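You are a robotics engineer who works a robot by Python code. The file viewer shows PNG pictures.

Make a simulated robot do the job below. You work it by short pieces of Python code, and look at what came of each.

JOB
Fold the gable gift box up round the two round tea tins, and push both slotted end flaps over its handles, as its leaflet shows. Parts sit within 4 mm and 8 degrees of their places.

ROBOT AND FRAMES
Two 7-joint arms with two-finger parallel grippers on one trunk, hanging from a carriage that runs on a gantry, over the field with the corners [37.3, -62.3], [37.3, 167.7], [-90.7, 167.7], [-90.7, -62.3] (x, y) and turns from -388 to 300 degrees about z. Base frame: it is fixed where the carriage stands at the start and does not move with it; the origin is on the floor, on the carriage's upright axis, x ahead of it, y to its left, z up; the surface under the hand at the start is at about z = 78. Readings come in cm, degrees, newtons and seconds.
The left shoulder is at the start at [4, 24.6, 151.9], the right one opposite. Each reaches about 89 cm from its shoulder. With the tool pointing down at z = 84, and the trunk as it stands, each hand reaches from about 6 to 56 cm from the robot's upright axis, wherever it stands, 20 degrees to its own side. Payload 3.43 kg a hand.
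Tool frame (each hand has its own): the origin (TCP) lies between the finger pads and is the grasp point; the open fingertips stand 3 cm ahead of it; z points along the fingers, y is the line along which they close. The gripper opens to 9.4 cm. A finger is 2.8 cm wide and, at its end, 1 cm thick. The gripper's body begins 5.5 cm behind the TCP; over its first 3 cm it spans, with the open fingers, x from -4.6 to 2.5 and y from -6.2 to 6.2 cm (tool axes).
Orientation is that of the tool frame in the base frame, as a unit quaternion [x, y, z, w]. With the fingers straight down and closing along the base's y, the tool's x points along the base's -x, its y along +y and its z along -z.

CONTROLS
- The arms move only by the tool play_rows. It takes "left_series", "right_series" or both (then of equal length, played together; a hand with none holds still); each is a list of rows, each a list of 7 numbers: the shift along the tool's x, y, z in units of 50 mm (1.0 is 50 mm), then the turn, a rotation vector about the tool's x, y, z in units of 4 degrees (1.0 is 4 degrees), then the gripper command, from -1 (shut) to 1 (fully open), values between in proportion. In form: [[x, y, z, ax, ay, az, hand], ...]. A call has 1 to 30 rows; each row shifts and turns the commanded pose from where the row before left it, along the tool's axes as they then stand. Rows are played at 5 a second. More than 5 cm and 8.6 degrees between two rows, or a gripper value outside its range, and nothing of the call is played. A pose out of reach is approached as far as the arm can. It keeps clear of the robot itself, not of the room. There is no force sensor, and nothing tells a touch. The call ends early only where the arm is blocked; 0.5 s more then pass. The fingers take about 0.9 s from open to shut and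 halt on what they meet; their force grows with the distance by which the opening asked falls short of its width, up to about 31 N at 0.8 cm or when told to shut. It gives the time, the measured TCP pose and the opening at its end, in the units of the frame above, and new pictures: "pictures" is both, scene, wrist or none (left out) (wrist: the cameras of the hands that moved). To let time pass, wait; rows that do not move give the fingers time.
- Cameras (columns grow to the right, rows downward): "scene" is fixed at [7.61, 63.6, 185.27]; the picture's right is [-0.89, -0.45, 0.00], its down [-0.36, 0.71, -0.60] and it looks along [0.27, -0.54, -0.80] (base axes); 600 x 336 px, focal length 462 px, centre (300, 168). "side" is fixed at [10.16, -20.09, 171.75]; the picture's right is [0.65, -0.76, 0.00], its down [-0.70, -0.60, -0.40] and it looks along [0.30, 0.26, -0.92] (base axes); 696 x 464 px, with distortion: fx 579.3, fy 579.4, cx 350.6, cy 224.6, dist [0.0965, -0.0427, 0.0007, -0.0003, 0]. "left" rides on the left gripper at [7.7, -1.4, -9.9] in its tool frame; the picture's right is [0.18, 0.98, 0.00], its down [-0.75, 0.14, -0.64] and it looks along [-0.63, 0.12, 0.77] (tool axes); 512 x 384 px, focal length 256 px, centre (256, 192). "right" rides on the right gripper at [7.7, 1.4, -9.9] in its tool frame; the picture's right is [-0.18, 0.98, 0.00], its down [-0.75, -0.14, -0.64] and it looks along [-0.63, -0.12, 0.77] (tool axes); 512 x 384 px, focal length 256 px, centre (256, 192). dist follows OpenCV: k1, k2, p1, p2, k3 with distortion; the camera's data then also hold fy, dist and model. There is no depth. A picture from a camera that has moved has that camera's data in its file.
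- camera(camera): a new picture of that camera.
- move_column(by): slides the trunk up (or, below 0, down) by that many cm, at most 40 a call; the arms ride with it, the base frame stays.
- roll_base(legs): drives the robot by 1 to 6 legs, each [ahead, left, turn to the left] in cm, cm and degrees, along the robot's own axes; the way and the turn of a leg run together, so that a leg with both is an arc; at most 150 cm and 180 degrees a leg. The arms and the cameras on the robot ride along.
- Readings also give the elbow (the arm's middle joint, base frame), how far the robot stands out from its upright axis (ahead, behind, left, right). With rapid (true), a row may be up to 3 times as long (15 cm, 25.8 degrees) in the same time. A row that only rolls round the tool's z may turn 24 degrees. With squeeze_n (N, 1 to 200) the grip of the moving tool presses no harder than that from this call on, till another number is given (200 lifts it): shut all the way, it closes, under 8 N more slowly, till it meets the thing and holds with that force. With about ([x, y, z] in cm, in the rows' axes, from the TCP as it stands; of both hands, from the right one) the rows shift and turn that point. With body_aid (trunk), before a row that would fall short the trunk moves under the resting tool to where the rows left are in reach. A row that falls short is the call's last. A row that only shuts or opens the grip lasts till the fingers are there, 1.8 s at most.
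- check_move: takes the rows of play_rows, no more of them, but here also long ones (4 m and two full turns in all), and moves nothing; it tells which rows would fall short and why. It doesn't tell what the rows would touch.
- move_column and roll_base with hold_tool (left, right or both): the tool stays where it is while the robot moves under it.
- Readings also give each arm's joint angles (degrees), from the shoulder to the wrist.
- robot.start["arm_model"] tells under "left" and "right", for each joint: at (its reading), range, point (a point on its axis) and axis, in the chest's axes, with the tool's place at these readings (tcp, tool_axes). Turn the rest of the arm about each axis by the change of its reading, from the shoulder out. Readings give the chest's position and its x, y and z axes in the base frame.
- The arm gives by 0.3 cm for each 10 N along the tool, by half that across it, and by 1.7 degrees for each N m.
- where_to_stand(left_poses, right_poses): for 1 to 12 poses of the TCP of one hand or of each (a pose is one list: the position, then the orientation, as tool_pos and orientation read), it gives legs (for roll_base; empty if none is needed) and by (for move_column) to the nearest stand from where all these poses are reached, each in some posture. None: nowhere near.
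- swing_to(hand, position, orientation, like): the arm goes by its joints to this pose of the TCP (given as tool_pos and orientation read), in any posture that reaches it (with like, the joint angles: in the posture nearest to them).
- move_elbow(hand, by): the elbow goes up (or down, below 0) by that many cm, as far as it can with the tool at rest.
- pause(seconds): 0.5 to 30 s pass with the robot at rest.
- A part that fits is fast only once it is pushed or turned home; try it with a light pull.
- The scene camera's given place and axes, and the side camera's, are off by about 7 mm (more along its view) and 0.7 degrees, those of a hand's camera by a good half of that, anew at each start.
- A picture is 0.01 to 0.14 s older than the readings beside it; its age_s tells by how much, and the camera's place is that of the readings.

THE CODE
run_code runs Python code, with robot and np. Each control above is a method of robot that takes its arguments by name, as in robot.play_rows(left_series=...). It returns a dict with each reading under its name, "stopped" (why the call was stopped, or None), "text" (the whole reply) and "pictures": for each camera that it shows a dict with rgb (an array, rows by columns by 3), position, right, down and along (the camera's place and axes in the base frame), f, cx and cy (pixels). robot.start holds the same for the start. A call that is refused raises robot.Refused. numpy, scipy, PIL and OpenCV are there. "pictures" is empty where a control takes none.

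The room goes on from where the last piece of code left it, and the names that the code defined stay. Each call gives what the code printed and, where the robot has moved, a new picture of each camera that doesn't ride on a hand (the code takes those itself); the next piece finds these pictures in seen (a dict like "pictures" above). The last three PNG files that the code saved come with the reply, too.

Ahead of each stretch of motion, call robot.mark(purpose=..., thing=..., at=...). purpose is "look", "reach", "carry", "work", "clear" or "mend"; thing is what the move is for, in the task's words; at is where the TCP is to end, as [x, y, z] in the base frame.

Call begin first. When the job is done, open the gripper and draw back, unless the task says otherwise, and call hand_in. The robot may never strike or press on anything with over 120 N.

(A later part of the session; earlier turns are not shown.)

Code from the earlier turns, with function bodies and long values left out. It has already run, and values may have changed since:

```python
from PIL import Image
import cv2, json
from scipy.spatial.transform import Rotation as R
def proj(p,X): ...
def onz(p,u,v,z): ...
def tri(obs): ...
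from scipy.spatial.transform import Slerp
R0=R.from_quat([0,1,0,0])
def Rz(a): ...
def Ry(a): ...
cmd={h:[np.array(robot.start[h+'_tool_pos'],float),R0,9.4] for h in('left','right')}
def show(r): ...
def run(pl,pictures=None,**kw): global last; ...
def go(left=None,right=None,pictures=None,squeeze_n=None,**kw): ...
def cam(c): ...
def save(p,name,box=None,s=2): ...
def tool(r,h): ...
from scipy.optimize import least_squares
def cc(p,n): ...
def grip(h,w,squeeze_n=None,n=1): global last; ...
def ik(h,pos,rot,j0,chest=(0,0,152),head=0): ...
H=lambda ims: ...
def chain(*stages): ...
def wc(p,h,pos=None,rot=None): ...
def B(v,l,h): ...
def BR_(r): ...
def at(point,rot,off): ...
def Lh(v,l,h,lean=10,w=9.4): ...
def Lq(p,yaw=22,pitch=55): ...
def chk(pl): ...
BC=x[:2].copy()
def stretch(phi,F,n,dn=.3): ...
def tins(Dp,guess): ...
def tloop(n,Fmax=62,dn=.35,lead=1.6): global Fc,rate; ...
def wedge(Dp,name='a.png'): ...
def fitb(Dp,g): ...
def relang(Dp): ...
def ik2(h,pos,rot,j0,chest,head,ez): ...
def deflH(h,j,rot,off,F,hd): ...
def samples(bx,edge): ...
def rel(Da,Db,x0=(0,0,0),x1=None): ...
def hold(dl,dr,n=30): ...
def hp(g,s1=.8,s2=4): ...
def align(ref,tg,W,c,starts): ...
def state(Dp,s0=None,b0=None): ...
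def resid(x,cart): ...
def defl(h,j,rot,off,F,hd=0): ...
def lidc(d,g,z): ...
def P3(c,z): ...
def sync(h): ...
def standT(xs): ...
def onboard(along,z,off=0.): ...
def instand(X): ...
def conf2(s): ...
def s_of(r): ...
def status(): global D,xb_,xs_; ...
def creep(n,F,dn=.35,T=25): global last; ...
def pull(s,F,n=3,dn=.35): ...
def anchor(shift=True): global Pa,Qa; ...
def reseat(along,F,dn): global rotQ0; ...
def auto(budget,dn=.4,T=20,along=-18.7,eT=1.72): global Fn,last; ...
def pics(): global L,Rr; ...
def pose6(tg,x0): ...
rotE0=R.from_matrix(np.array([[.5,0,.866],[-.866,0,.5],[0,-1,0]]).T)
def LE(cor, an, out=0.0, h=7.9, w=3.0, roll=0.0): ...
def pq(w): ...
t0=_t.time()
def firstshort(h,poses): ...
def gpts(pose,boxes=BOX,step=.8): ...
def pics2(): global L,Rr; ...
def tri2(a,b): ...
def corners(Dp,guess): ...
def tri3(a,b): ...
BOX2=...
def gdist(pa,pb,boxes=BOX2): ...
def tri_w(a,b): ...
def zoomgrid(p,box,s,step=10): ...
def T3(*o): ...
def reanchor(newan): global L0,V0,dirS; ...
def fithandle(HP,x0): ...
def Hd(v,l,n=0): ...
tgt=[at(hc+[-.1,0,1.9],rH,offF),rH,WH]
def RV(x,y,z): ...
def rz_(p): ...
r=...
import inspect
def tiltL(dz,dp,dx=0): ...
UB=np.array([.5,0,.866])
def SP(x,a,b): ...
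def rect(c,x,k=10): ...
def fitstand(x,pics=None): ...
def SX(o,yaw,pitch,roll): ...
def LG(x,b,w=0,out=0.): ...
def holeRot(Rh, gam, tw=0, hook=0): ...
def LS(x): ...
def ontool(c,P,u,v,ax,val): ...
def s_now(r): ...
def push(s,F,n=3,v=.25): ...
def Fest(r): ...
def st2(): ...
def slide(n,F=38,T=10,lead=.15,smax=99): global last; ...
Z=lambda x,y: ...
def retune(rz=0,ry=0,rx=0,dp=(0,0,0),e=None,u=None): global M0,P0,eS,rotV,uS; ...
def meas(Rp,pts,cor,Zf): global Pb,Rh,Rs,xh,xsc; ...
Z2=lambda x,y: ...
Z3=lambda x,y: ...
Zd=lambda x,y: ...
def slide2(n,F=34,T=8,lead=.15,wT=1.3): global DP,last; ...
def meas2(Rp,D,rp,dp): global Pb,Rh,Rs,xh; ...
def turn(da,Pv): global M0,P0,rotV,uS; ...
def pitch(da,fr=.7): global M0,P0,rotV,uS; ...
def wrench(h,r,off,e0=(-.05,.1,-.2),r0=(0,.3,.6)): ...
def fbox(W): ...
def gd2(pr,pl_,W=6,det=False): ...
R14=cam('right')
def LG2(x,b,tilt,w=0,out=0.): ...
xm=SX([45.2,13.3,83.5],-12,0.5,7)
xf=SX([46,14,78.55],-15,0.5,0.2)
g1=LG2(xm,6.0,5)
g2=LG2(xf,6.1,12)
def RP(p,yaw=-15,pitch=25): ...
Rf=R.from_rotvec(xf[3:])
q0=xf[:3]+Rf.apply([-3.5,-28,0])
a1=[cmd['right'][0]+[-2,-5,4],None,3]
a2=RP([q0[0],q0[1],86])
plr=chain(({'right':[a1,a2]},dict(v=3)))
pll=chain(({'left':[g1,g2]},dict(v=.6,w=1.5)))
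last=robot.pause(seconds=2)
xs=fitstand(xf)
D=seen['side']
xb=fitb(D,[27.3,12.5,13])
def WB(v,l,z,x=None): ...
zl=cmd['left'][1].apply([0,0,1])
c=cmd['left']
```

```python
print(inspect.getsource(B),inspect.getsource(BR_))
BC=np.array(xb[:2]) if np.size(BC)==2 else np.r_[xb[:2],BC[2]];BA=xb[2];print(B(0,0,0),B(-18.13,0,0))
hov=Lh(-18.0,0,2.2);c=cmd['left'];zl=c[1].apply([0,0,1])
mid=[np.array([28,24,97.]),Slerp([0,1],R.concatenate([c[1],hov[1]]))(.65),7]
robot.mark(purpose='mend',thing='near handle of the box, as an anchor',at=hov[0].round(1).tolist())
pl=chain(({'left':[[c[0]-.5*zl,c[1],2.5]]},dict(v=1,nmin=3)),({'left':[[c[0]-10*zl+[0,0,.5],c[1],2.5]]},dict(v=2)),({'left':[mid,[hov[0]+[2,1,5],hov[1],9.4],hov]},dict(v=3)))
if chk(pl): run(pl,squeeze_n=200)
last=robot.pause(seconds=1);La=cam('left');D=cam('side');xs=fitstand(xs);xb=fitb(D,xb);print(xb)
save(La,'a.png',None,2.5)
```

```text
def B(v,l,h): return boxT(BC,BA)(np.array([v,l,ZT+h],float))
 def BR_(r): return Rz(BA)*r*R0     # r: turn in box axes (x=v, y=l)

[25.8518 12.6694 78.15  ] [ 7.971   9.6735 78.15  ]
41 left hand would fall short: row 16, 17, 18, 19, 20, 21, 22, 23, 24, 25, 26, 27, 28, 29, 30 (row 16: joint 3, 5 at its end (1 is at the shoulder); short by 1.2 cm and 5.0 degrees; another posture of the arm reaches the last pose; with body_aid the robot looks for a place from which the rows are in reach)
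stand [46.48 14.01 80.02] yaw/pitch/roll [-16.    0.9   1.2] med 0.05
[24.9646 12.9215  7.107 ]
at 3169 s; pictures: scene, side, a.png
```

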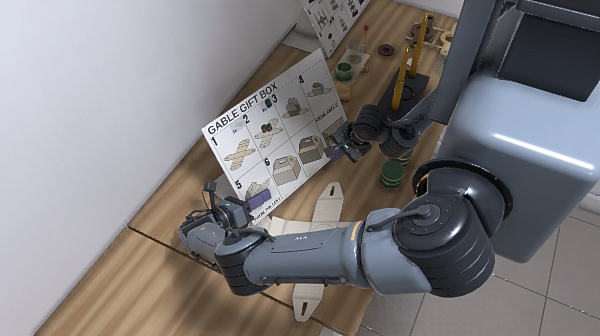

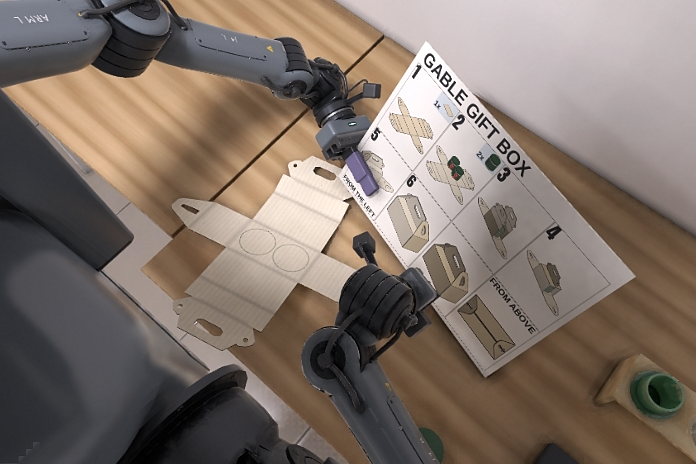

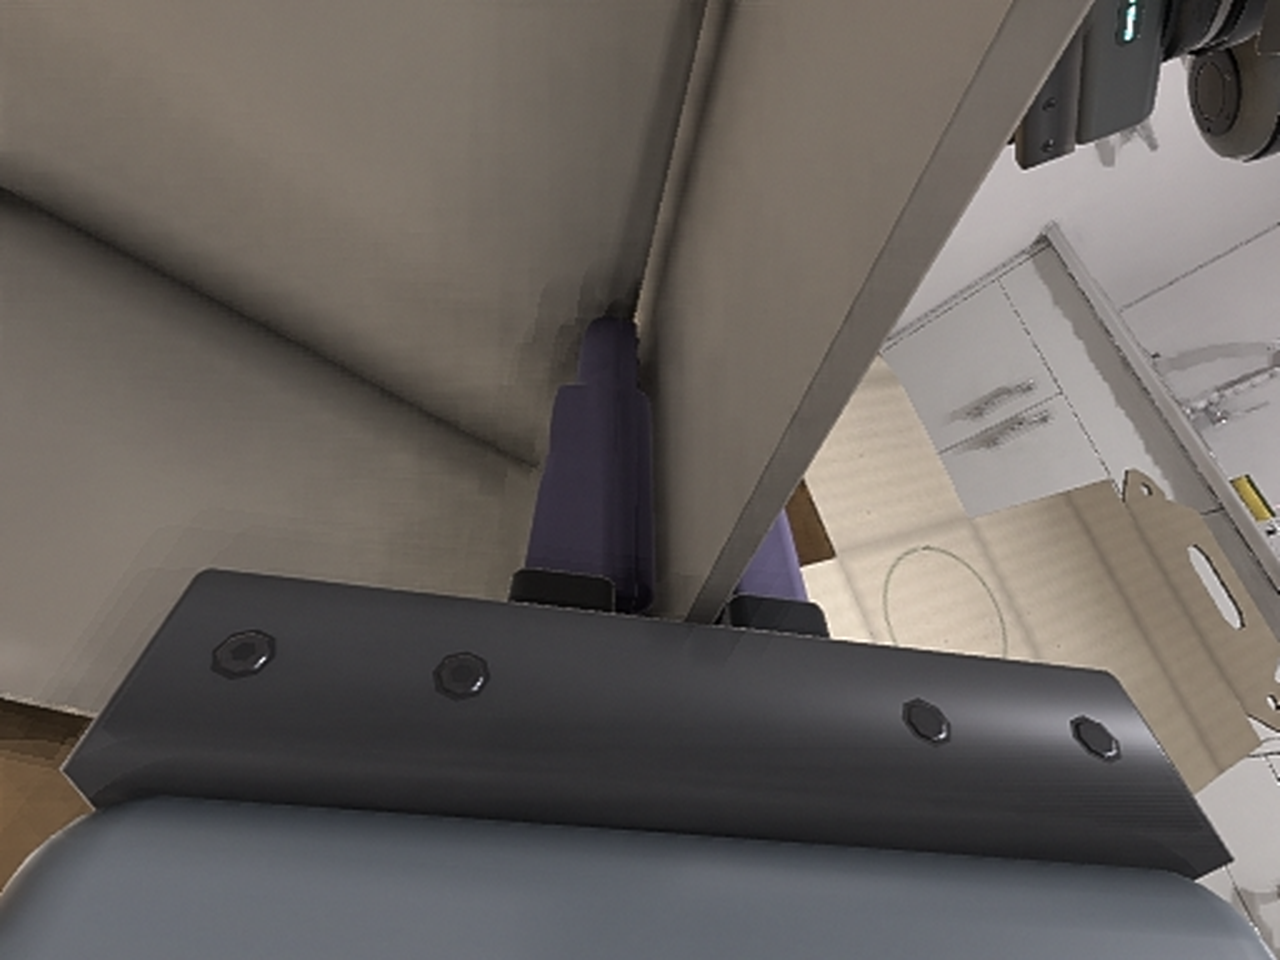

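```python
S=cam('scene')
Image.fromarray(H([zoomgrid(D,(160,150,380,360),4),zoomgrid(La,(400,160,512,330),5)])).save('a.png')
```

```text
at 3172 s; pictures: a.png
```

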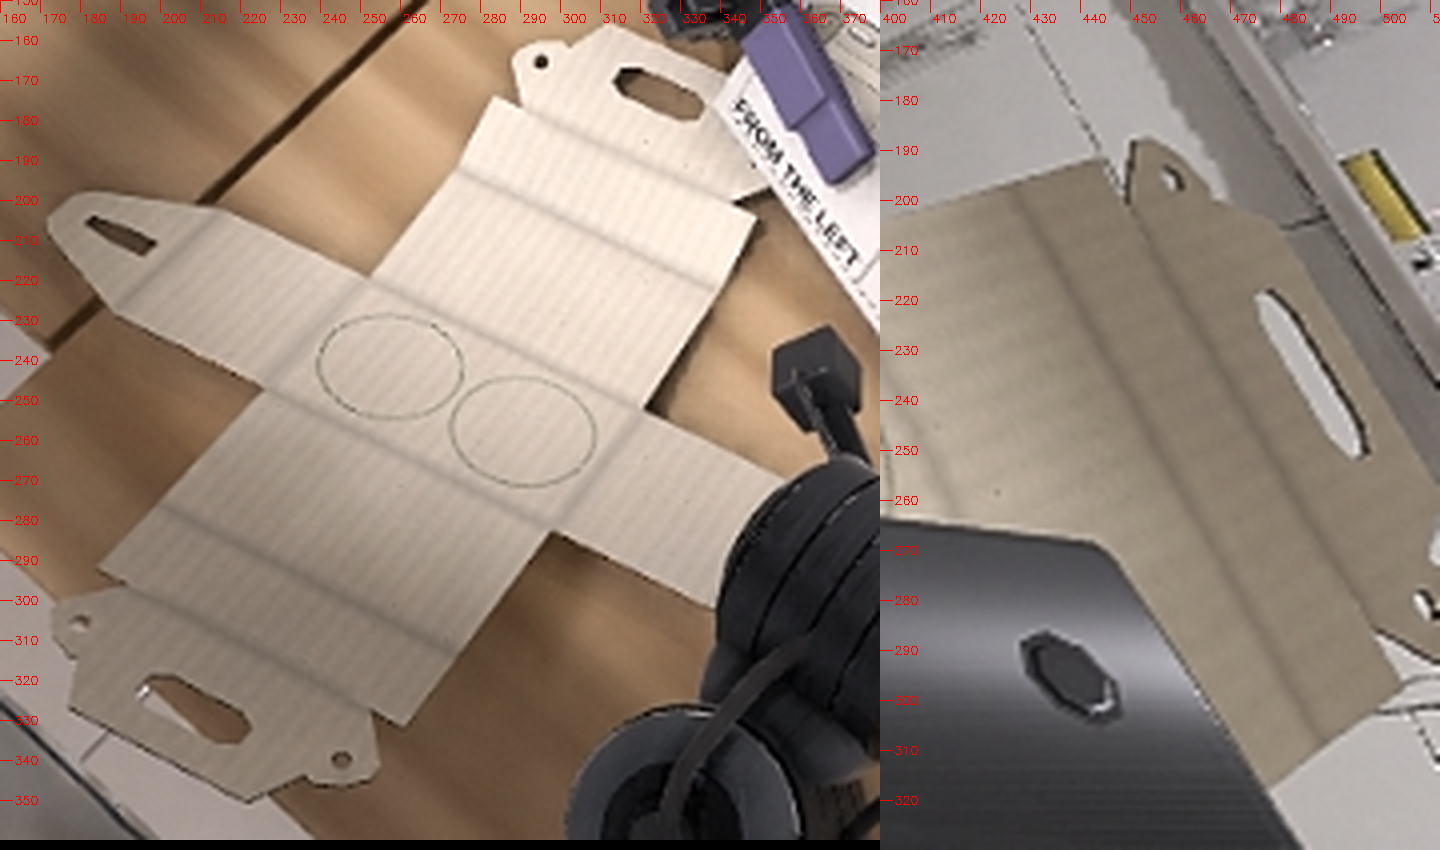

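```python
d_=cc(D,'side');l_=wc(La,'left',*tool(last,'left'))
for nm,a,b in(('smallR',(245.5,339.8),(458.6,195.8)),('smallL',(180.3,305.5),(508.8,281)),('hole',(208.7,327.5),(486,234.6)),('roofR',(261,331.5),(445.5,191.5)),('roofL',(184.5,292.5),(504.5,297))):
    print(nm,tri([(d_,*a),(l_,*b)]),onz(d_,*a,78.3).round(1))
for nm,a in(('base nearR',(298.2,283)),('base nearL',(225.8,247.7)),('base farR',(321,252.5)),('base farL',(252.8,219))): print(nm,onz(d_,*a,78.3).round(2))
```

```text
smallR (array([14.2671,  3.4015, 88.5801]), [0.12, 0.12]) [14.8  6.2 78.3]
smallL (array([11.7194, 14.3729, 88.2796]), [0.11, 0.11]) [11.9 18.4 78.3]
hole (array([12.1095,  8.6753, 88.7724]), [0.14, 0.14]) [12.3 12.2 78.3]
roofR (array([16.6017,  2.825 , 87.7648]), [0.17, 0.17]) [17.3  5.2 78.3]
roofL (array([13.5052, 15.858 , 87.2493]), [0.14, 0.14]) [13.8 19.5 78.3]
base nearR [27.29  6.24 78.3 ]
base nearL [23.86 20.07 78.3 ]
base farR [33.89  6.99 78.3 ]
base farL [30.76 20.37 78.3 ]
at 3172 s; pictures: none, as the robot has not moved
```

```python
Image.fromarray(zoomgrid(S,(230,170,400,336),6)).save('a.png')
def chainpts(x,v,l):
    # x: base pose (6) + crease angles far wall, far roof, far handle, near wall, near roof, near handle, left wall, left gable, right wall, right gable (valley +)
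    if abs(v)>3.871:
        sg=np.sign(v);an=x[6:9] if v>0 else x[9:12];ed=[3.87,11.1,14.75,99];d=abs(v);ax=0
    elif abs(l)>6.781:
        sg=np.sign(l);an=x[12:14] if l>0 else x[14:16];ed=[6.78,14.1,99];d=abs(l);ax=1
    else: return x[:3]+R.from_rotvec(x[3:6]).apply([v,l,0])
    r=ed[0];h=0;a=0
    for i,t in enumerate(an):
        a+=np.radians(t);L_=min(d,ed[i+1])-ed[i]
        if L_<=0: break
        r+=L_*np.cos(a);h+=L_*np.sin(a)
    return x[:3]+R.from_rotvec(x[3:6]).apply([sg*r,l,h] if ax==0 else [v,sg*r,h])
def fitbox(ob,x0,prior=.02,fixed=()):
    x0=np.array(x0,float)
    def f(x):
        o=[(proj(c,chainpts(x,v,l))-[u,w])*(.6 if c['rgb'].shape[1]==512 else 1) for c,v,l,u,w in ob];wt=np.full(10,prior)
        for i in fixed: wt[i]=5
        return np.r_[np.concatenate(o),(x[6:]-x0[6:])*wt]
    s=least_squares(f,x0,loss='soft_l1');x=s.x
    print('base',x[:3].round(2),'ypr',R.from_rotvec(x[3:6]).as_euler('ZYX',degrees=True).round(1),'far',x[6:9].round(0),'near',x[9:12].round(0),'left',x[12:14].round(0),'right',x[14:16].round(0),'max res',np.abs(s.fun[:2*len(ob)]).max().round(1));return x
q=lambda x,y:(160+x/4,150+y/4)
ob=[(d_,v,l,*q(*p)) for v,l,p in[(-17.2,-5.6,(342,759)),(-17.2,5.6,(81,622)),(-14.75,-6.78,(404,726)),(-14.75,6.78,(98,570)),(-3.87,-6.78,(553,532)),(-3.87,6.78,(263,391)),(3.87,-6.78,(644,410)),(3.87,6.78,(371,276)),(14.75,6.78,(493,96)),(14.75,-6.78,(757,216)),(17.2,5.6,(541,62)),(20.35,3.85,(610,24)),(-20.35,3.85,(69,709)),(-20.35,-3.85,(250,802)),(-3.87,14.1,(113,311)),(3.87,14.1,(228,210)),(0,18.3,(90,221)),(0,15.1,(150,249)),(11.1,6.78,(459,166)),(11.1,-6.78,(716,289)),(-11.1,6.78,(158,502)),(-11.1,-6.78,(456,657))]]
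ob+=[(l_,-17.2,-5.6,458.6,195.8),(l_,-17.2,5.6,508.8,281),(l_,-14.75,-6.78,445.5,191.5),(l_,-14.75,6.78,504.5,297),(l_,-11.1,-6.78,425,197.5),(l_,-11.1,6.78,487,309)]
X=fitbox(ob,np.r_[28,12,80,0,.4,.2,np.zeros(10)])
for p in[(18.1,-6.15),(17,6.95),(14.75,6.78),(11.1,6.78),(3.87,6.78),(3.87,-6.78),(-3.87,0),(0,19.75),(0,-19.75),(-18.1,0)]: print(p,chainpts(X,*p).round(1))
```

```text
base [28.34 12.31 81.5 ] ypr [12.8 22.6 -1.4] far [ 10.  26. -12.] near [ 1.  3. -4.] left [ 2. -3.] right [0. 0.] max res 1.7
(18.1, -6.15) [46.8 10.3 79.5]
(17, 6.95) [42.7 22.8 79.2]
(14.75, 6.78) [40.6 22.1 79.2]
(11.1, 6.78) [37.1 21.3 78.3]
(3.87, 6.78) [30.3 19.7 79.9]
(3.87, -6.78) [33.4  6.5 80.2]
(-3.87, 0) [24.9 11.5 83. ]
(0, 19.75) [23.8 31.5 81.1]
(0, -19.75) [32.9 -6.9 81.9]
(-18.1, 0) [12.2  8.7 88.7]
at 3172 s; pictures: a.png
```

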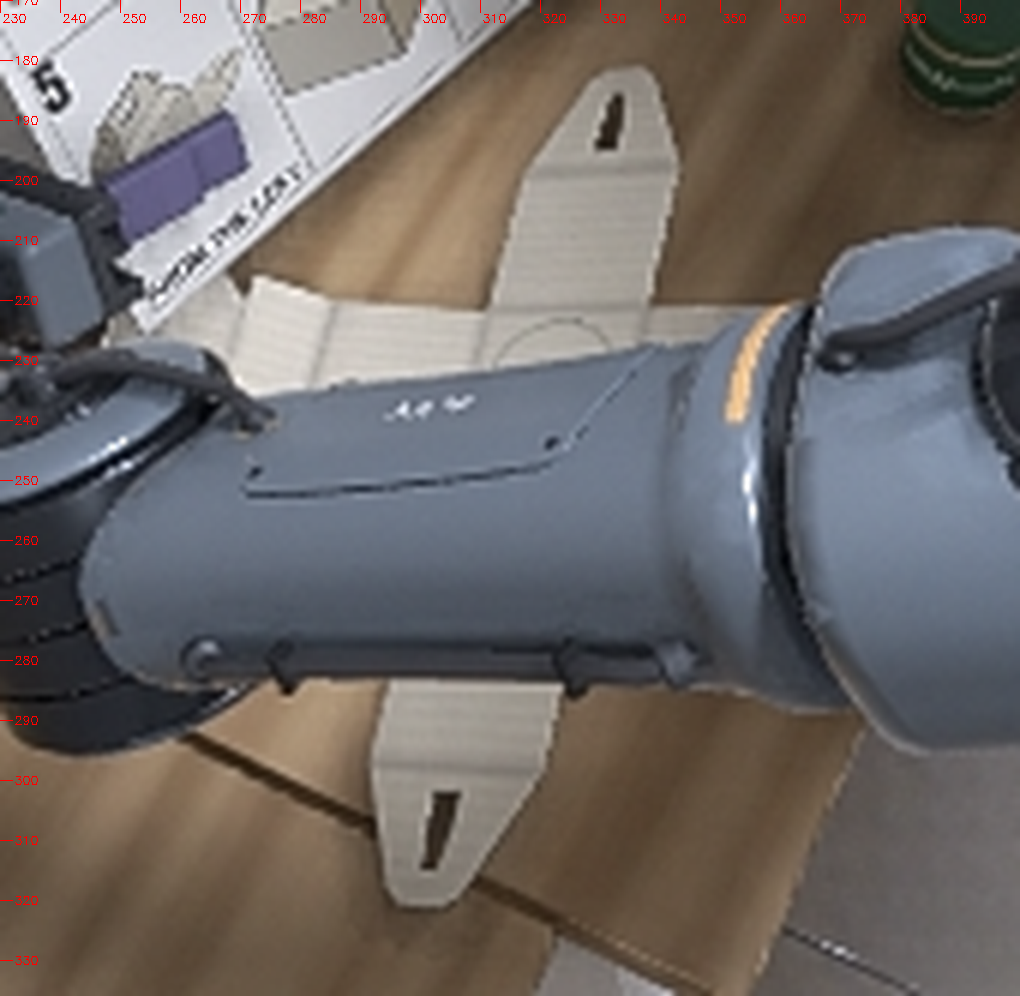

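```python
hole=chainpts(X,-18.13,0);BAn=12.8
flat=np.array([46.8,10.3,0])+Rz(BAn).apply([-36.1,6.15,0]);print(hole,flat)
c=cmd['left'];zl=c[1].apply([0,0,1]);out=[c[0]-10*zl+[0,0,.5],c[1],2.5]
def HK(p,sg,lean=10,yaw=BAn,w=9.4):
    rot=Rz(yaw)*Ry(lean)*Rz(-90*sg)*R0;return [at(p,rot,[0,sg*(w/2+.66),3]),rot,w]
for sg in(-1,1):
    h1=HK(hole+[.4,0,1.5],sg,18);h2=HK([flat[0]-2,flat[1],76.6],sg)
    mid=[np.array([30,24,100.]),Slerp([0,1],R.concatenate([c[1],h1[1]]))(.6),7]
    pl=chain(({'left':[out]},dict(v=3)),({'left':[mid,[h1[0]+[2,1,4],h1[1],9.4],h1]},dict(v=3)),({'left':[h2]},dict(v=3)));print(sg,h1[0].round(1),h2[0].round(1));chk(pl)
    for j0 in(last['left_joint angles'],[-7,25,-67,118,38,-93,-50]): print(ik('left',h2[0],h2[1],np.array(j0,float),last['chest position']))
print(robot.where_to_stand(left_poses=[list(h2[0])+list(h2[1].as_quat())])['text'])
```

```text
[12.1335  8.6441 88.7496] [10.2346  8.2993  0.    ]
-1 [ 8.5  7.7 94.8] [ 3.6  7.2 80.5]
33 left hand would fall short: row 20 (row 20: joint 4, 5 at its end (1 is at the shoulder); short by 2.1 cm and 2.0 degrees; another posture of the arm reaches the last pose; with body_aid the robot looks for a place from which the rows are in reach)
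(array([  51.2766,   -0.1715, -125.745 ,  115.0983,  -67.5416,  -41.8845,  -51.8008]), np.float64(0.003595894151067451))
(array([ -27.8766,   15.4892,  -47.7571,  116.5957,  -53.2932,  -92.4708, -154.6719]), np.float64(0.005862057372273922))
1 [ 8.5  7.7 94.8] [ 3.6  7.2 80.5]
41 left hand would fall short: row 12, 13, 14, 15, 16, 17, 18, 19, 20, 21, 22, 23, 24, 25, 26, 27, 28, 29, 30 (row 12: joint 3, 5 at its end (1 is at the shoulder); short by 1.5 cm and 5.0 degrees; another posture of the arm reaches the last pose; with body_aid the robot looks for a place from which the rows are in reach)
(array([  22.0321,  -15.6942, -147.    ,    2.    ,   84.    ,  115.    , -161.1526]), np.float64(70.99216029973228))
(array([-13.7023,  24.5299, -79.7321, 118.0495,  33.9392, -91.2622, -30.6402]), np.float64(0.001084215074069704))
legs: []
by: 0.0
at 3176 s; pictures: scene, side
```

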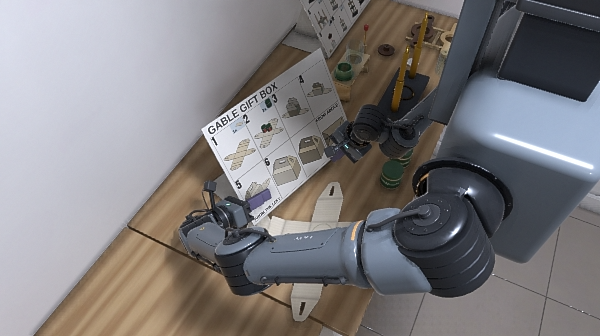

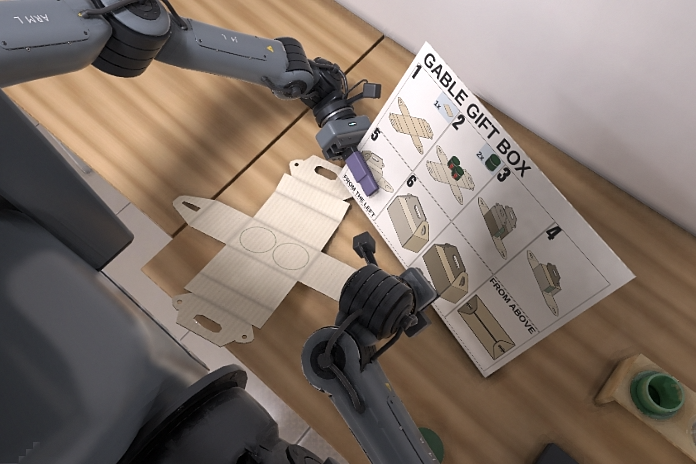

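```python
h1=HK(hole+[.6,0,3.],1,16)
robot.mark(purpose='mend',thing='near handle of the box, as an anchor',at=h1[0].round(1).tolist())
pl=chain(({'left':[[c[0]-.3*zl,c[1],2.5]]},dict(v=1,nmin=3)),({'left':[out]},dict(v=2)))
run(pl,squeeze_n=200)
last=robot.move_column(by=10)
for h in('left','right'): cmd[h][0]=cmd[h][0]+[0,0,10]
show(last)
j,e=ik('left',h1[0],h1[1],np.array([-13,24,-80,118,34,-91,-30.]),last['chest position']);print(j,e)
last=robot.swing_to(hand='left',position=h1[0].tolist(),orientation=h1[1].as_quat().tolist(),like=j.tolist());cmd['left']=[h1[0],h1[1],2.5];show(last)
grip('left',9.4)
La=cam('left');D=cam('side');xs=fitstand(xs);Image.fromarray(zoomgrid(La,(200,0,512,240),4)).save('a.png')
```

```text
left [51.58 17.24 86.89] err [-0.0956  0.3196  0.3927] rot err [ 1.1  0.2 -0.6] w 2.52 j [58.6, 17.6, -113.8, 30.3, -4.8, 87.9, -106.2]
right [ 34.24 -11.71  88.47] err [ 0.093   0.1016 -0.2489] rot err [0.5 0.5 0.7] w 0.0 j [12.1, 38.7, -72.5, 124.3, 70.8, -88.1, 108.9]
t 3178.8 stopped None chest [0.21, 5.82, 133.32]
left [51.76 17.3  96.77] err [0.0844 0.3796 0.2727] rot err [ 1.   0.4 -0.9] w 2.52 j [58.5, 17.3, -113.8, 29.7, -5.3, 88.4, -106.5]
right [ 34.41 -11.83  98.42] err [ 0.263  -0.0184 -0.2989] rot err [0.4 0.4 0.7] w 0.0 j [12.7, 39.1, -73.1, 124.4, 70.7, -88.4, 109.4]
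t 3180.6 stopped None chest [0.32, 5.91, 143.21]
[ -17.0325   19.8336  -65.8384  125.6395   30.9291 -105.7605  -40.0475] 0.001970563021251648
Traceback (most recent call last):
  File "code203", line 9, in <module>
    last=robot.swing_to(hand='left',position=h1[0].tolist(),orientation=h1[1].as_quat().tolist(),like=j.tolist());cmd['left']=[h1[0],h1[1],2.5];show(last)
Refused: it found no way there; nothing moved
at 3181 s; pictures: scene, side
```

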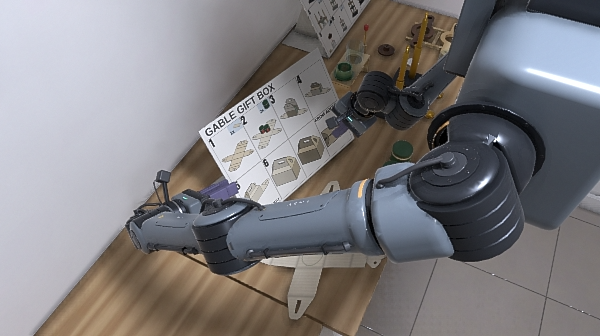

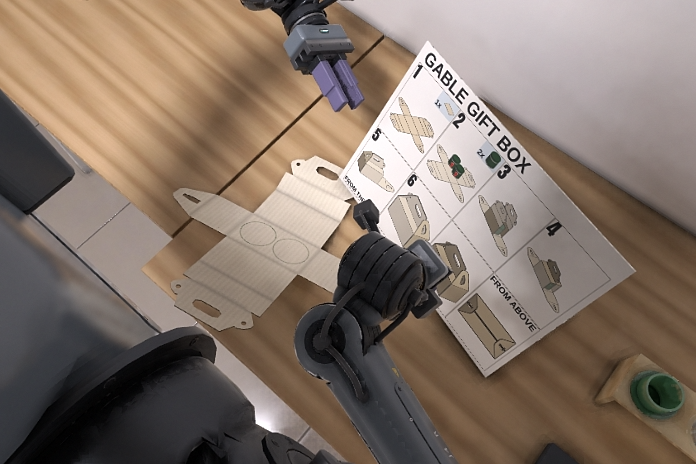

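```python
D=cam('side');S=cam('scene');xs=fitstand(xs)
Image.fromarray(zoomgrid(D,(160,140,380,350),5)).save('a.png')
c=cmd['left']
for sg in(-1,1):
    h1=HK(hole+[1.5,0,6.],sg,18);h2=HK([flat[0]-2,flat[1],76.6],sg)
    for m in([32,22,103.],[35,15,105.],[25,30,100.]):
        mid=[np.array(m),Slerp([0,1],R.concatenate([c[1],h1[1]]))(.6),7]
        pl=chain(({'left':[mid,h1]},dict(v=3)),({'left':[h2]},dict(v=3)));print(sg,m,end=' ');chk(pl)
```

```text
stand [46.83 13.98 79.44] yaw/pitch/roll [-16.5   2.   -0.1] med 0.06
-1 [32, 22, 103.0] 27 every row is in reach
-1 [35, 15, 105.0] 27 every row is in reach
-1 [25, 30, 100.0] 30 every row is in reach
1 [32, 22, 103.0] 37 left hand would fall short: row 10, 11, 12, 13, 14, 15, 16, 17, 18, 19, 20, 21, 22, 23, 24, 25, 26, 27, 28, 29, 30 (row 10: joint 3, 5 at its end (1 is at the shoulder); short by 0.3 cm and 1.0 degrees; another posture of the arm reaches the last pose; with body_aid the robot looks for a place from which the rows are in reach)
1 [35, 15, 105.0] 37 left hand would fall short: row 11, 12, 13, 14, 15, 16, 17, 18, 19, 20, 21, 22, 23, 24, 25, 26, 27, 28, 29, 30 (row 11: joint 3, 7 at its end (1 is at the shoulder); short by 1.4 cm and 7.0 degrees; another posture of the arm reaches the last pose; with body_aid the robot looks for a place from which the rows are in reach)
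1 [25, 30, 100.0] 37 left hand would fall short: row 9, 10, 11, 12, 13, 14, 15, 16, 17, 18, 19, 20, 21, 22, 23, 24, 25, 26, 27, 28, 29, 30 (row 9: joint 3, 5 at its end (1 is at the shoulder); short by 1.6 cm and 6.0 degrees; another posture of the arm reaches the last pose; with body_aid the robot looks for a place from which the rows are in reach)
at 3184 s; pictures: scene, side, a.png
```

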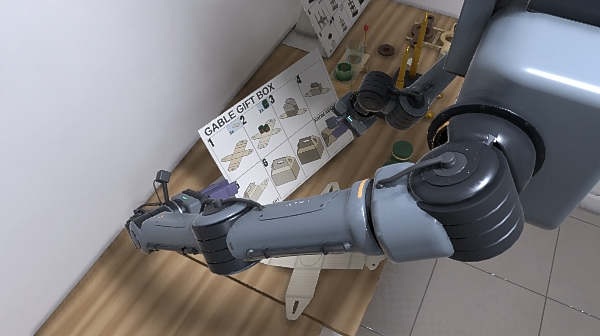

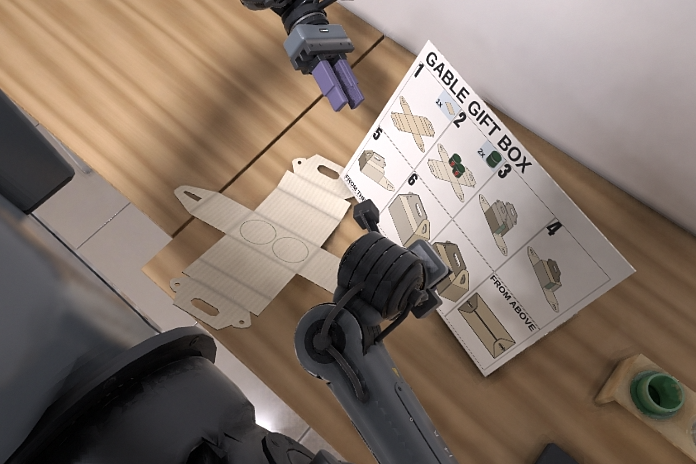

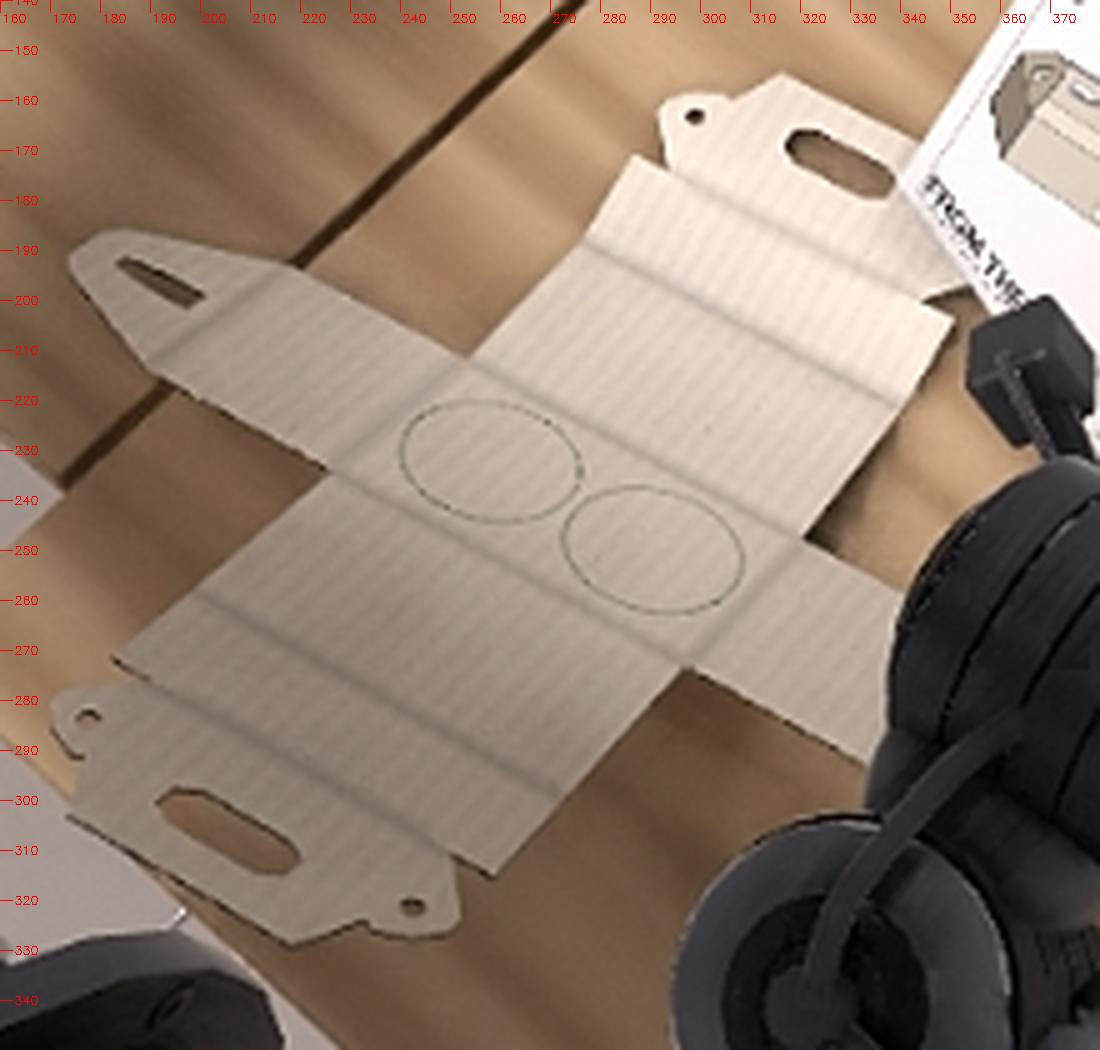

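```python
d_=cc(D,'side');q=lambda x,y:(160+x/5,140+y/5)
ob=[(d_,v,l,*q(*p)) for v,l,p in[(-17.2,-5.6,(413,906)),(-17.2,5.6,(88,717)),(-14.75,-6.78,(493,878)),(-14.75,6.78,(111,657)),(-3.87,-6.78,(687,667)),(-3.87,6.78,(329,472)),(3.87,-6.78,(803,537)),(3.87,6.78,(470,358)),(14.75,6.78,(632,154)),(14.75,-6.78,(955,316)),(17.2,5.6,(694,116)),(20.35,3.85,(783,72)),(-20.35,3.85,(67,814)),(-20.35,-3.85,(290,945)),(-3.87,14.1,(148,368)),(3.87,14.1,(284,264)),(0,18.3,(121,261)),(0,15.1,(197,302)),(11.1,6.78,(584,240)),(11.1,-6.78,(900,405)),(-11.1,6.78,(198,592)),(-11.1,-6.78,(561,797))]]
s_=cc(S,'scene');ob+=[(s_,0,-19.75,335,180.5),(s_,0,19.75,294,319.5)]
X1=fitbox(ob,X,prior=.3)
hole=chainpts(X1,-18.13,0);nh=np.cross(chainpts(X1,-17,0)-hole,chainpts(X1,-18.13,1)-hole);nh/=np.linalg.norm(nh);print(hole,nh,chainpts(X1,11.1,0))
h1=HK(hole+3.2*nh,-1,24);print(h1[0])
mid=[np.array([32,20,104.]),Slerp([0,1],R.concatenate([c[1],h1[1]]))(.6),7]
pl=chain(({'left':[mid,h1]},dict(v=3)))
if chk(pl):
    run(pl);last=robot.pause(seconds=.5);La=cam('left');Pa=tool(last,'left');D=cam('side');Image.fromarray(zoomgrid(La,(30,0,350,260),4)).save('a.png')
```

```text
base [29.18 12.81 83.  ] ypr [10.8 29.6 -0.7] far [ 11.  28. -11.] near [ 0.  2. -2.] left [ 1. -3.] right [-1. -0.] max res 1.8
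[13.8403  9.8984 92.1993] [0.4953 0.1062 0.8622] [39.199  14.7372 78.7268]
[11.8401  9.4238 99.8792]
17 every row is in reach
left [ 11.74  10.26 100.37] err [-0.1001  0.8362  0.4908] rot err [ 1.   0.2 -0.6] w 9.32 j [77.7, 11.7, -122.0, 128.6, -55.7, -10.2, -57.5]
right [ 34.41 -11.83  98.45] err [ 0.263  -0.0184 -0.2689] rot err [0.6 0.5 0.8] w 0.0 j [12.7, 39.0, -73.1, 124.5, 71.0, -88.4, 109.1]
t 3190.5 stopped None chest [0.32, 5.92, 143.19]
at 3191 s; pictures: scene, side, a.png
```

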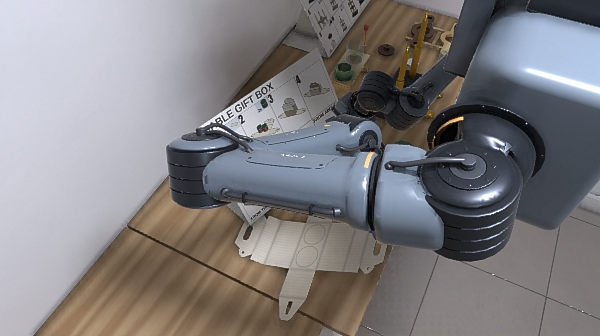

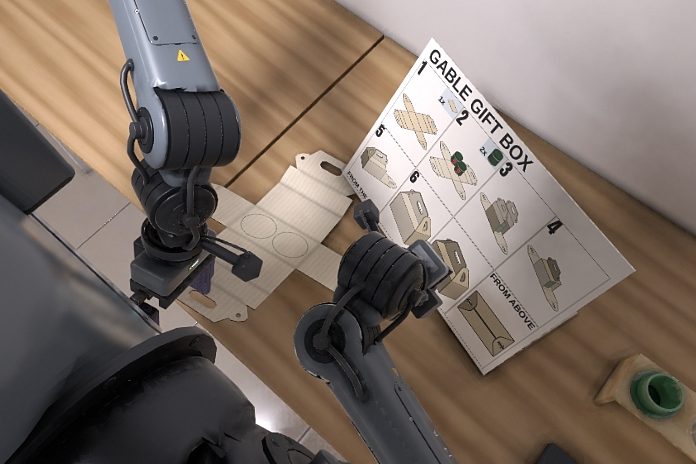

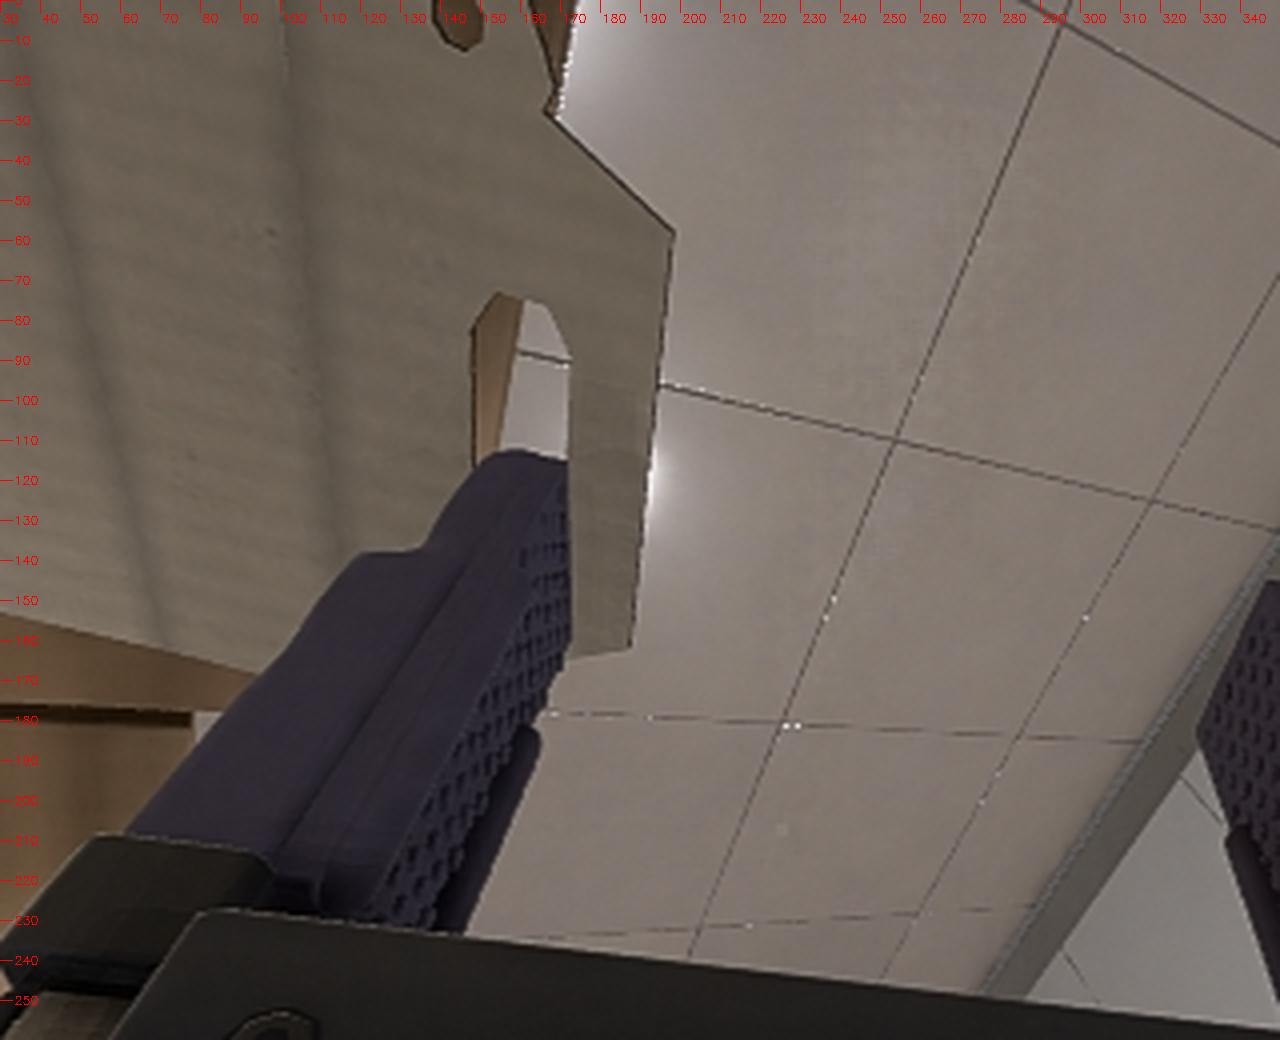

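```python
def fitpanel(obs,x0):
    # obs: (cam,v,l,u,w) of one flat panel; returns origin at (v,l)=(0,0) of its plane and rotation
    def f(x):
        Rm=R.from_rotvec(x[3:]);return np.concatenate([(proj(c,x[:3]+Rm.apply([v-x0[6],l-x0[7],0]))-[u,w])*(1 if c['rgb'].shape[1]==512 else 1.5) for c,v,l,u,w in obs])
    s=least_squares(f,x0[:6],loss='soft_l1');print('res',np.abs(s.fun).max().round(1));Rm=R.from_rotvec(s.x[3:]);return s.x[:3],Rm
l_=wc(La,'left',*Pa);q=lambda x,y:(30+x/4,y/4)
ob=[(l_,v,l,*q(*p)) for v,l,p in[(-20.35,-3.85,(675,232)),(-20.35,3.85,(631,647)),(-18.4,-4.82,(545,111)),(-17.75,-2.17,(498,291)),(-18.55,-2.17,(545,303)),(-17.35,-1.5,(471,331)),(-18.92,-1.5,(571,352))]]
hp_,Rn_=fitpanel(ob,np.r_[hole,(Rz(11)*Ry(30)).as_rotvec(),-18.13,0]);print(hp_,Rn_.as_euler('ZYX',degrees=True),Pa[1].inv().apply(hp_-Pa[0]),(Pa[1].inv()*Rn_).as_matrix().round(2))
xs=fitstand(xs);Image.fromarray(zoomgrid(D,(160,140,380,350),4)).save('a.png')
```

```text
res 1.1
[14.7591 11.345  91.0671] [ 7.6263 29.326  -2.7834] [-0.2615 -6.6892  7.2256] [[ 0.08 -1.   -0.03]
 [-0.99 -0.07 -0.1 ]
 [ 0.09  0.03 -1.  ]]
stand [48.06 14.17 79.46] yaw/pitch/roll [-18.   2.  -0.] med 0.06
at 3194 s; pictures: a.png
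```

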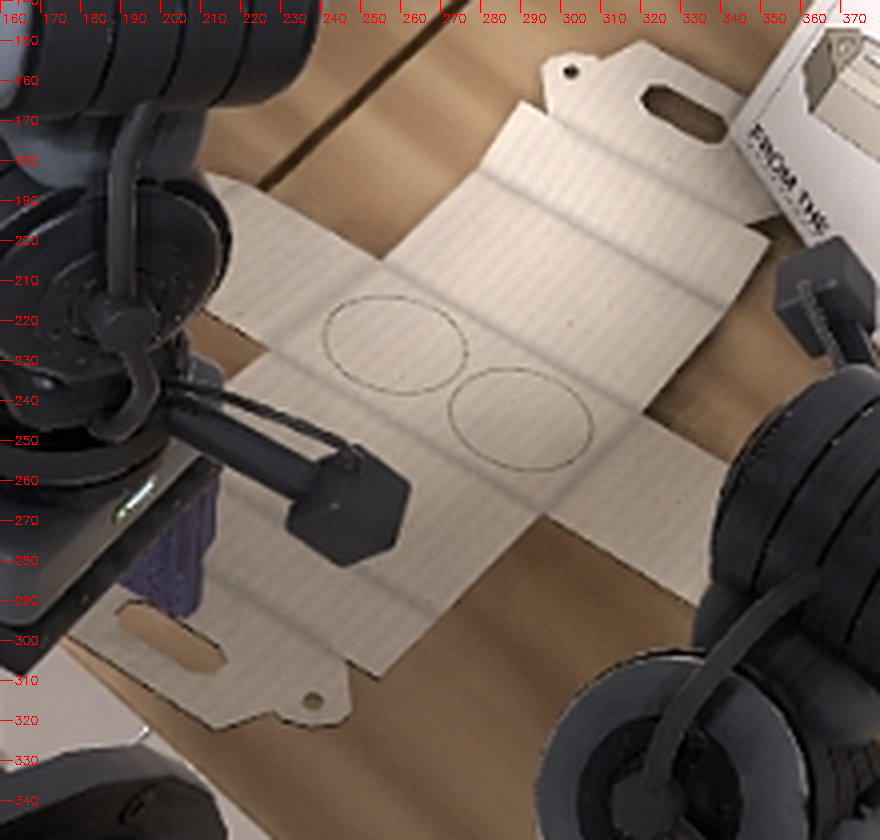

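```python
def track(p0,p1,pts):
    g=[cv2.cvtColor(np.asarray(p['rgb'],np.uint8),cv2.COLOR_RGB2GRAY) for p in(p0,p1)]
    q,ok,er=cv2.calcOpticalFlowPyrLK(g[0],g[1],np.float32(pts)[:,None]-.5,None,winSize=(15,15),maxLevel=2);return q[:,0]+.5
Lb=cam('left');t1=robot.pause(seconds=2)['time'];Lc=cam('left')
pts=[o[3:] for o in ob]
for L_ in(Lb,Lc):
    q_=track(La,L_,pts);h2_,R2_=fitpanel([(l_,o[1],o[2],*w) for o,w in zip(ob,q_)],np.r_[hp_,Rn_.as_rotvec(),-18.13,0]);print(h2_,R2_.as_euler('ZYX',degrees=True))
xs=fitstand(xs);print(t1)
```

```text
res 246.3
[ 17.6348   8.1399 105.7516] [ 64.0286 -51.2833 -55.6667]
res 345.1
[ 17.8556   6.0986 104.9218] [ 95.4788  -2.4652 100.5213]
stand [48.67 14.25 79.45] yaw/pitch/roll [-18.7   2.   -0. ] med 0.06
3199.4
at 3200 s; pictures: scene, side
```

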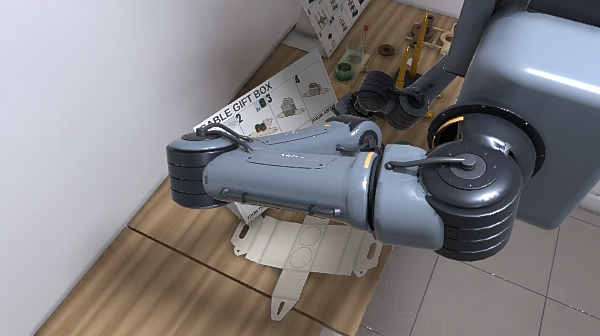

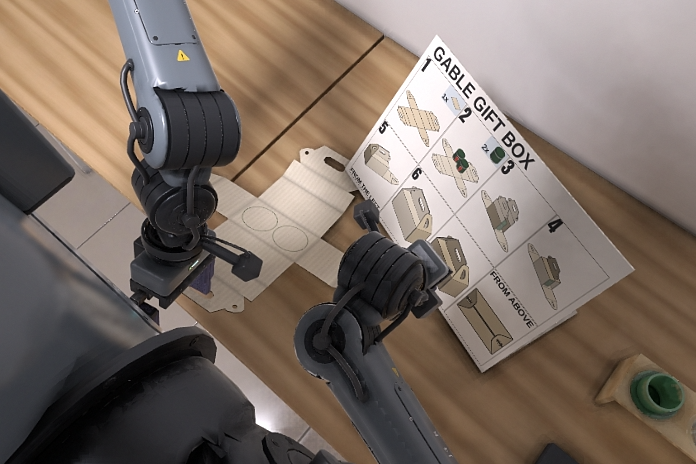

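```python
vel=np.array([.10,.09,0]);t0=robot.camera(camera='left')['time']
tgt=hp_+vel*(t0+2-3191);nh=Rn_.apply([0,0,1])
hv=HK(tgt+1.6*nh,-1,26,yaw=6.5);eL=np.array([-.1,.83,.49])
go(left=[[hv[0]-eL,hv[1],9.4]],v=1.2)
r=robot.camera(camera='left');La=r['pictures']['left'];tA=r['time'];Pa=tool(r,'left');print(tA,Pa[0]);xs=fitstand(xs)
Image.fromarray(zoomgrid(La,(30,0,350,260),4)).save('a.png')
```

```text
Traceback (most recent call last):
  File "code208", line 1, in <module>
    vel=np.array([.10,.09,0]);t0=robot.camera(camera='left')['time']
                                 ~~~~~~~~~~~~~~~~~~~~~~~~~~~^^^^^^^^
KeyError: 'time'
at 3203 s; pictures: none, as the robot has not moved
```

```python
vel=np.array([.10,.09,0]);t0=robot.pause(seconds=.5)['time']
tgt=hp_+vel*(t0+2-3191);nh=Rn_.apply([0,0,1])
hv=HK(tgt+1.6*nh,-1,26,yaw=6.5);eL=np.array([-.1,.83,.49])
r=go(left=[[hv[0]-eL,hv[1],9.4]],v=1.2,pictures='wrist')
La=r['pictures']['left'];tA=r['time'];Pa=tool(r,'left');print(tA,Pa[0]);xs=fitstand(xs)
Image.fromarray(zoomgrid(La,(30,0,350,260),4)).save('a.png')
```

```text
left [13.89 12.6  97.42] err [-0.0147  0.7166  0.4036] rot err [ 0.7  0.3 -0.8] w 9.32 j [78.3, 14.3, -126.5, 122.9, -52.8, -5.1, -72.0]
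right [ 34.41 -11.82  98.45] err [ 0.263  -0.0084 -0.2689] rot err [0.6 0.5 0.8] w 0.0 j [12.6, 39.1, -72.9, 124.6, 70.6, -88.4, 109.4]
t 3208.2 stopped None chest [0.32, 5.92, 143.17]
3208.2 [13.89 12.6  97.42]
stand [49.31 14.33 79.35] yaw/pitch/roll [-19.6   1.7  -0. ] med 0.06
at 3208 s; pictures: scene, side, a.png
```

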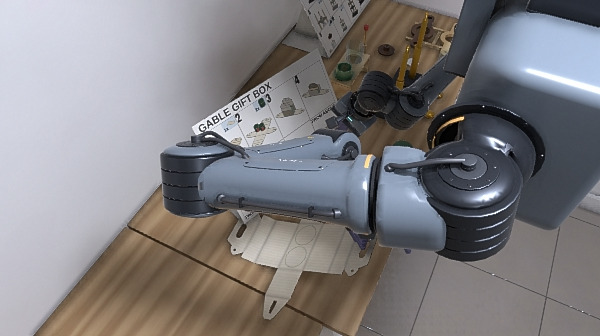

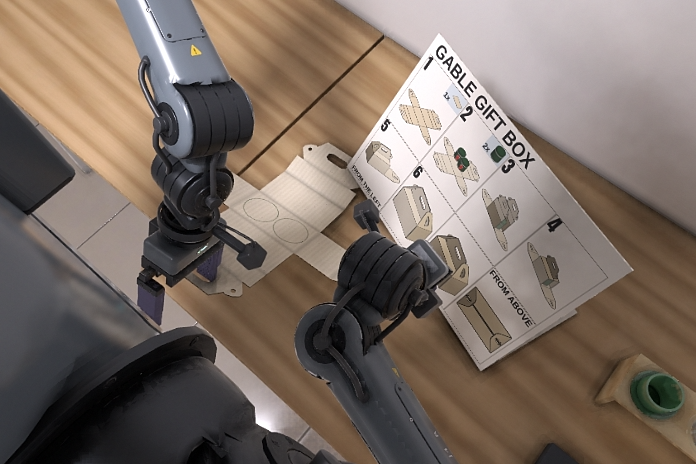

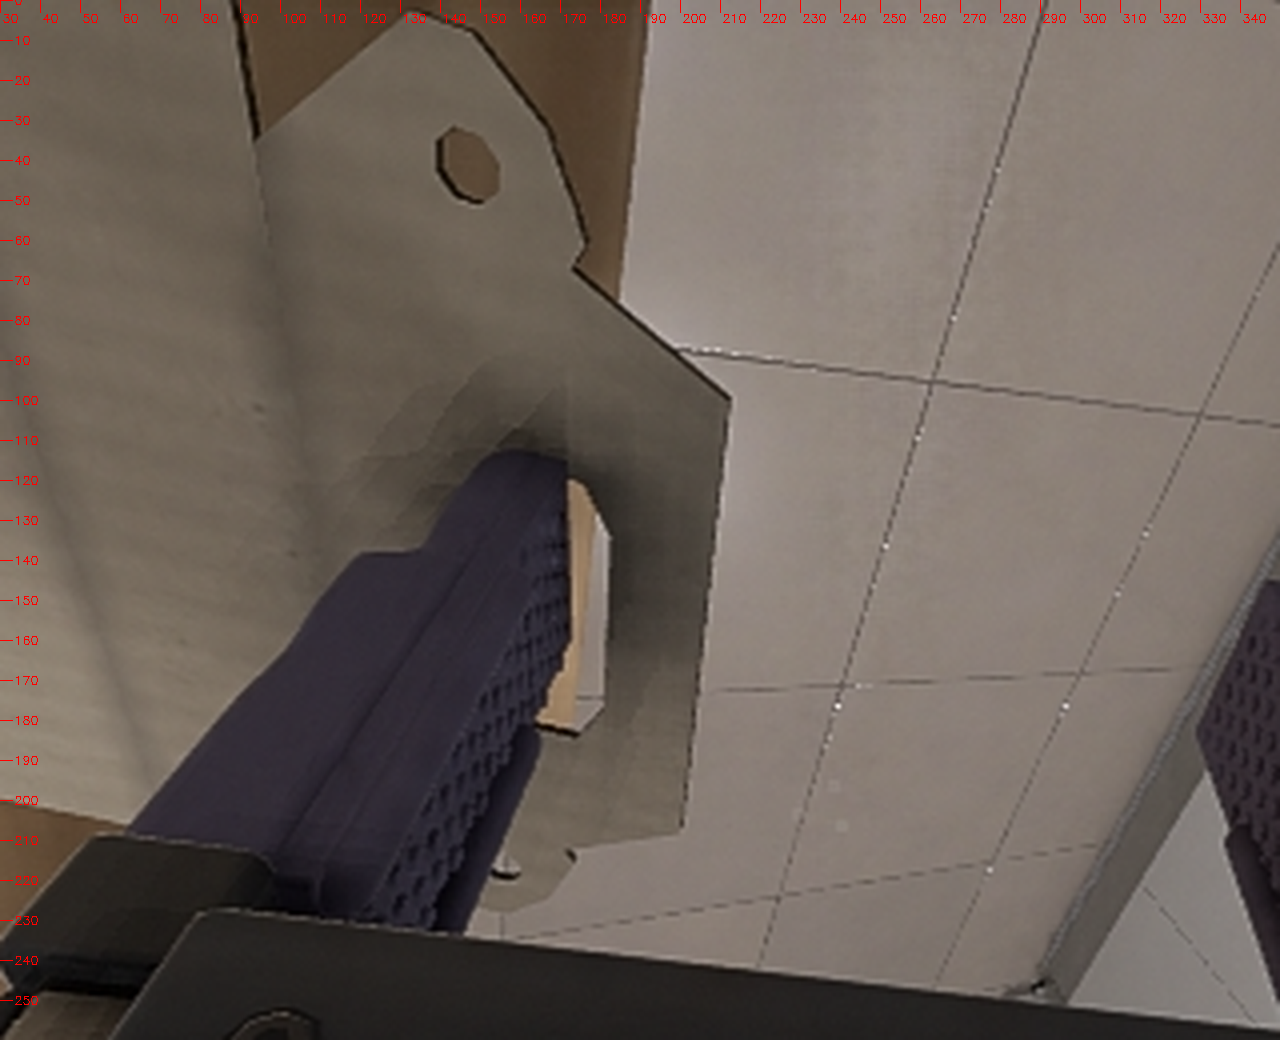

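```python
l_=wc(La,'left',*Pa);q=lambda x,y:(30+x/4,y/4)
ob=[(l_,v,l,*q(*p)) for v,l,p in[(-20.35,-3.85,(731,398)),(-20.35,3.85,(683,829)),(-18.4,-4.82,(573,268)),(-18.55,-2.17,(583,482)),(-18.92,-1.5,(610,536)),(-18.92,1.5,(604,708)),(-18.55,2.17,(578,735)),(-17.2,-5.6,(469,165)),(-14.75,-5.35,(256,141))]]
hp_,Rn_=fitpanel(ob,np.r_[tgt,Rn_.as_rotvec(),-18.13,0]);print(hp_,Rn_.as_euler('ZYX',degrees=True))
vel=np.array([.075,.07,0]);t0=robot.pause(seconds=.5)['time'];tg=hp_+vel*(t0+1.3-tA)
rel=Pa[1].inv().apply(tg-Pa[0]);print(t0,rel);dv=rel-[0,-5.32,3]
c=cmd['left'];ap=lambda d:c[0]+Pa[1].apply(d)
r=go(left=[[ap([dv[0],dv[1],max(dv[2]-.7,0)]),None,9.4],[ap([dv[0],dv[1]-.03,dv[2]+1.9]),None,9.4]],v=.5,pictures='wrist')
Lb=cam('left');Image.fromarray(zoomgrid(Lb,(30,0,350,260),3)).save('a.png')
```

```text
res 1.3
[16.9479 14.1436 92.231 ] [ 4.4412 33.7004 -0.0504]
3211.4 [-1.4414 -5.4999  3.0955]
left [13.02 14.14 95.63] err [-0.0475  0.8672  0.4771] rot err [ 0.7  0.5 -0.8] w 9.32 j [76.1, 16.0, -129.1, 122.3, -51.4, -7.8, -75.0]
right [ 34.41 -11.85  98.45] err [ 0.263  -0.0384 -0.2689] rot err [0.6 0.5 0.8] w 0.0 j [12.6, 39.1, -72.9, 124.6, 70.6, -88.4, 109.4]
t 3213.5 stopped None chest [0.31, 5.91, 143.17]
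at 3214 s; pictures: scene, side, a.png
```

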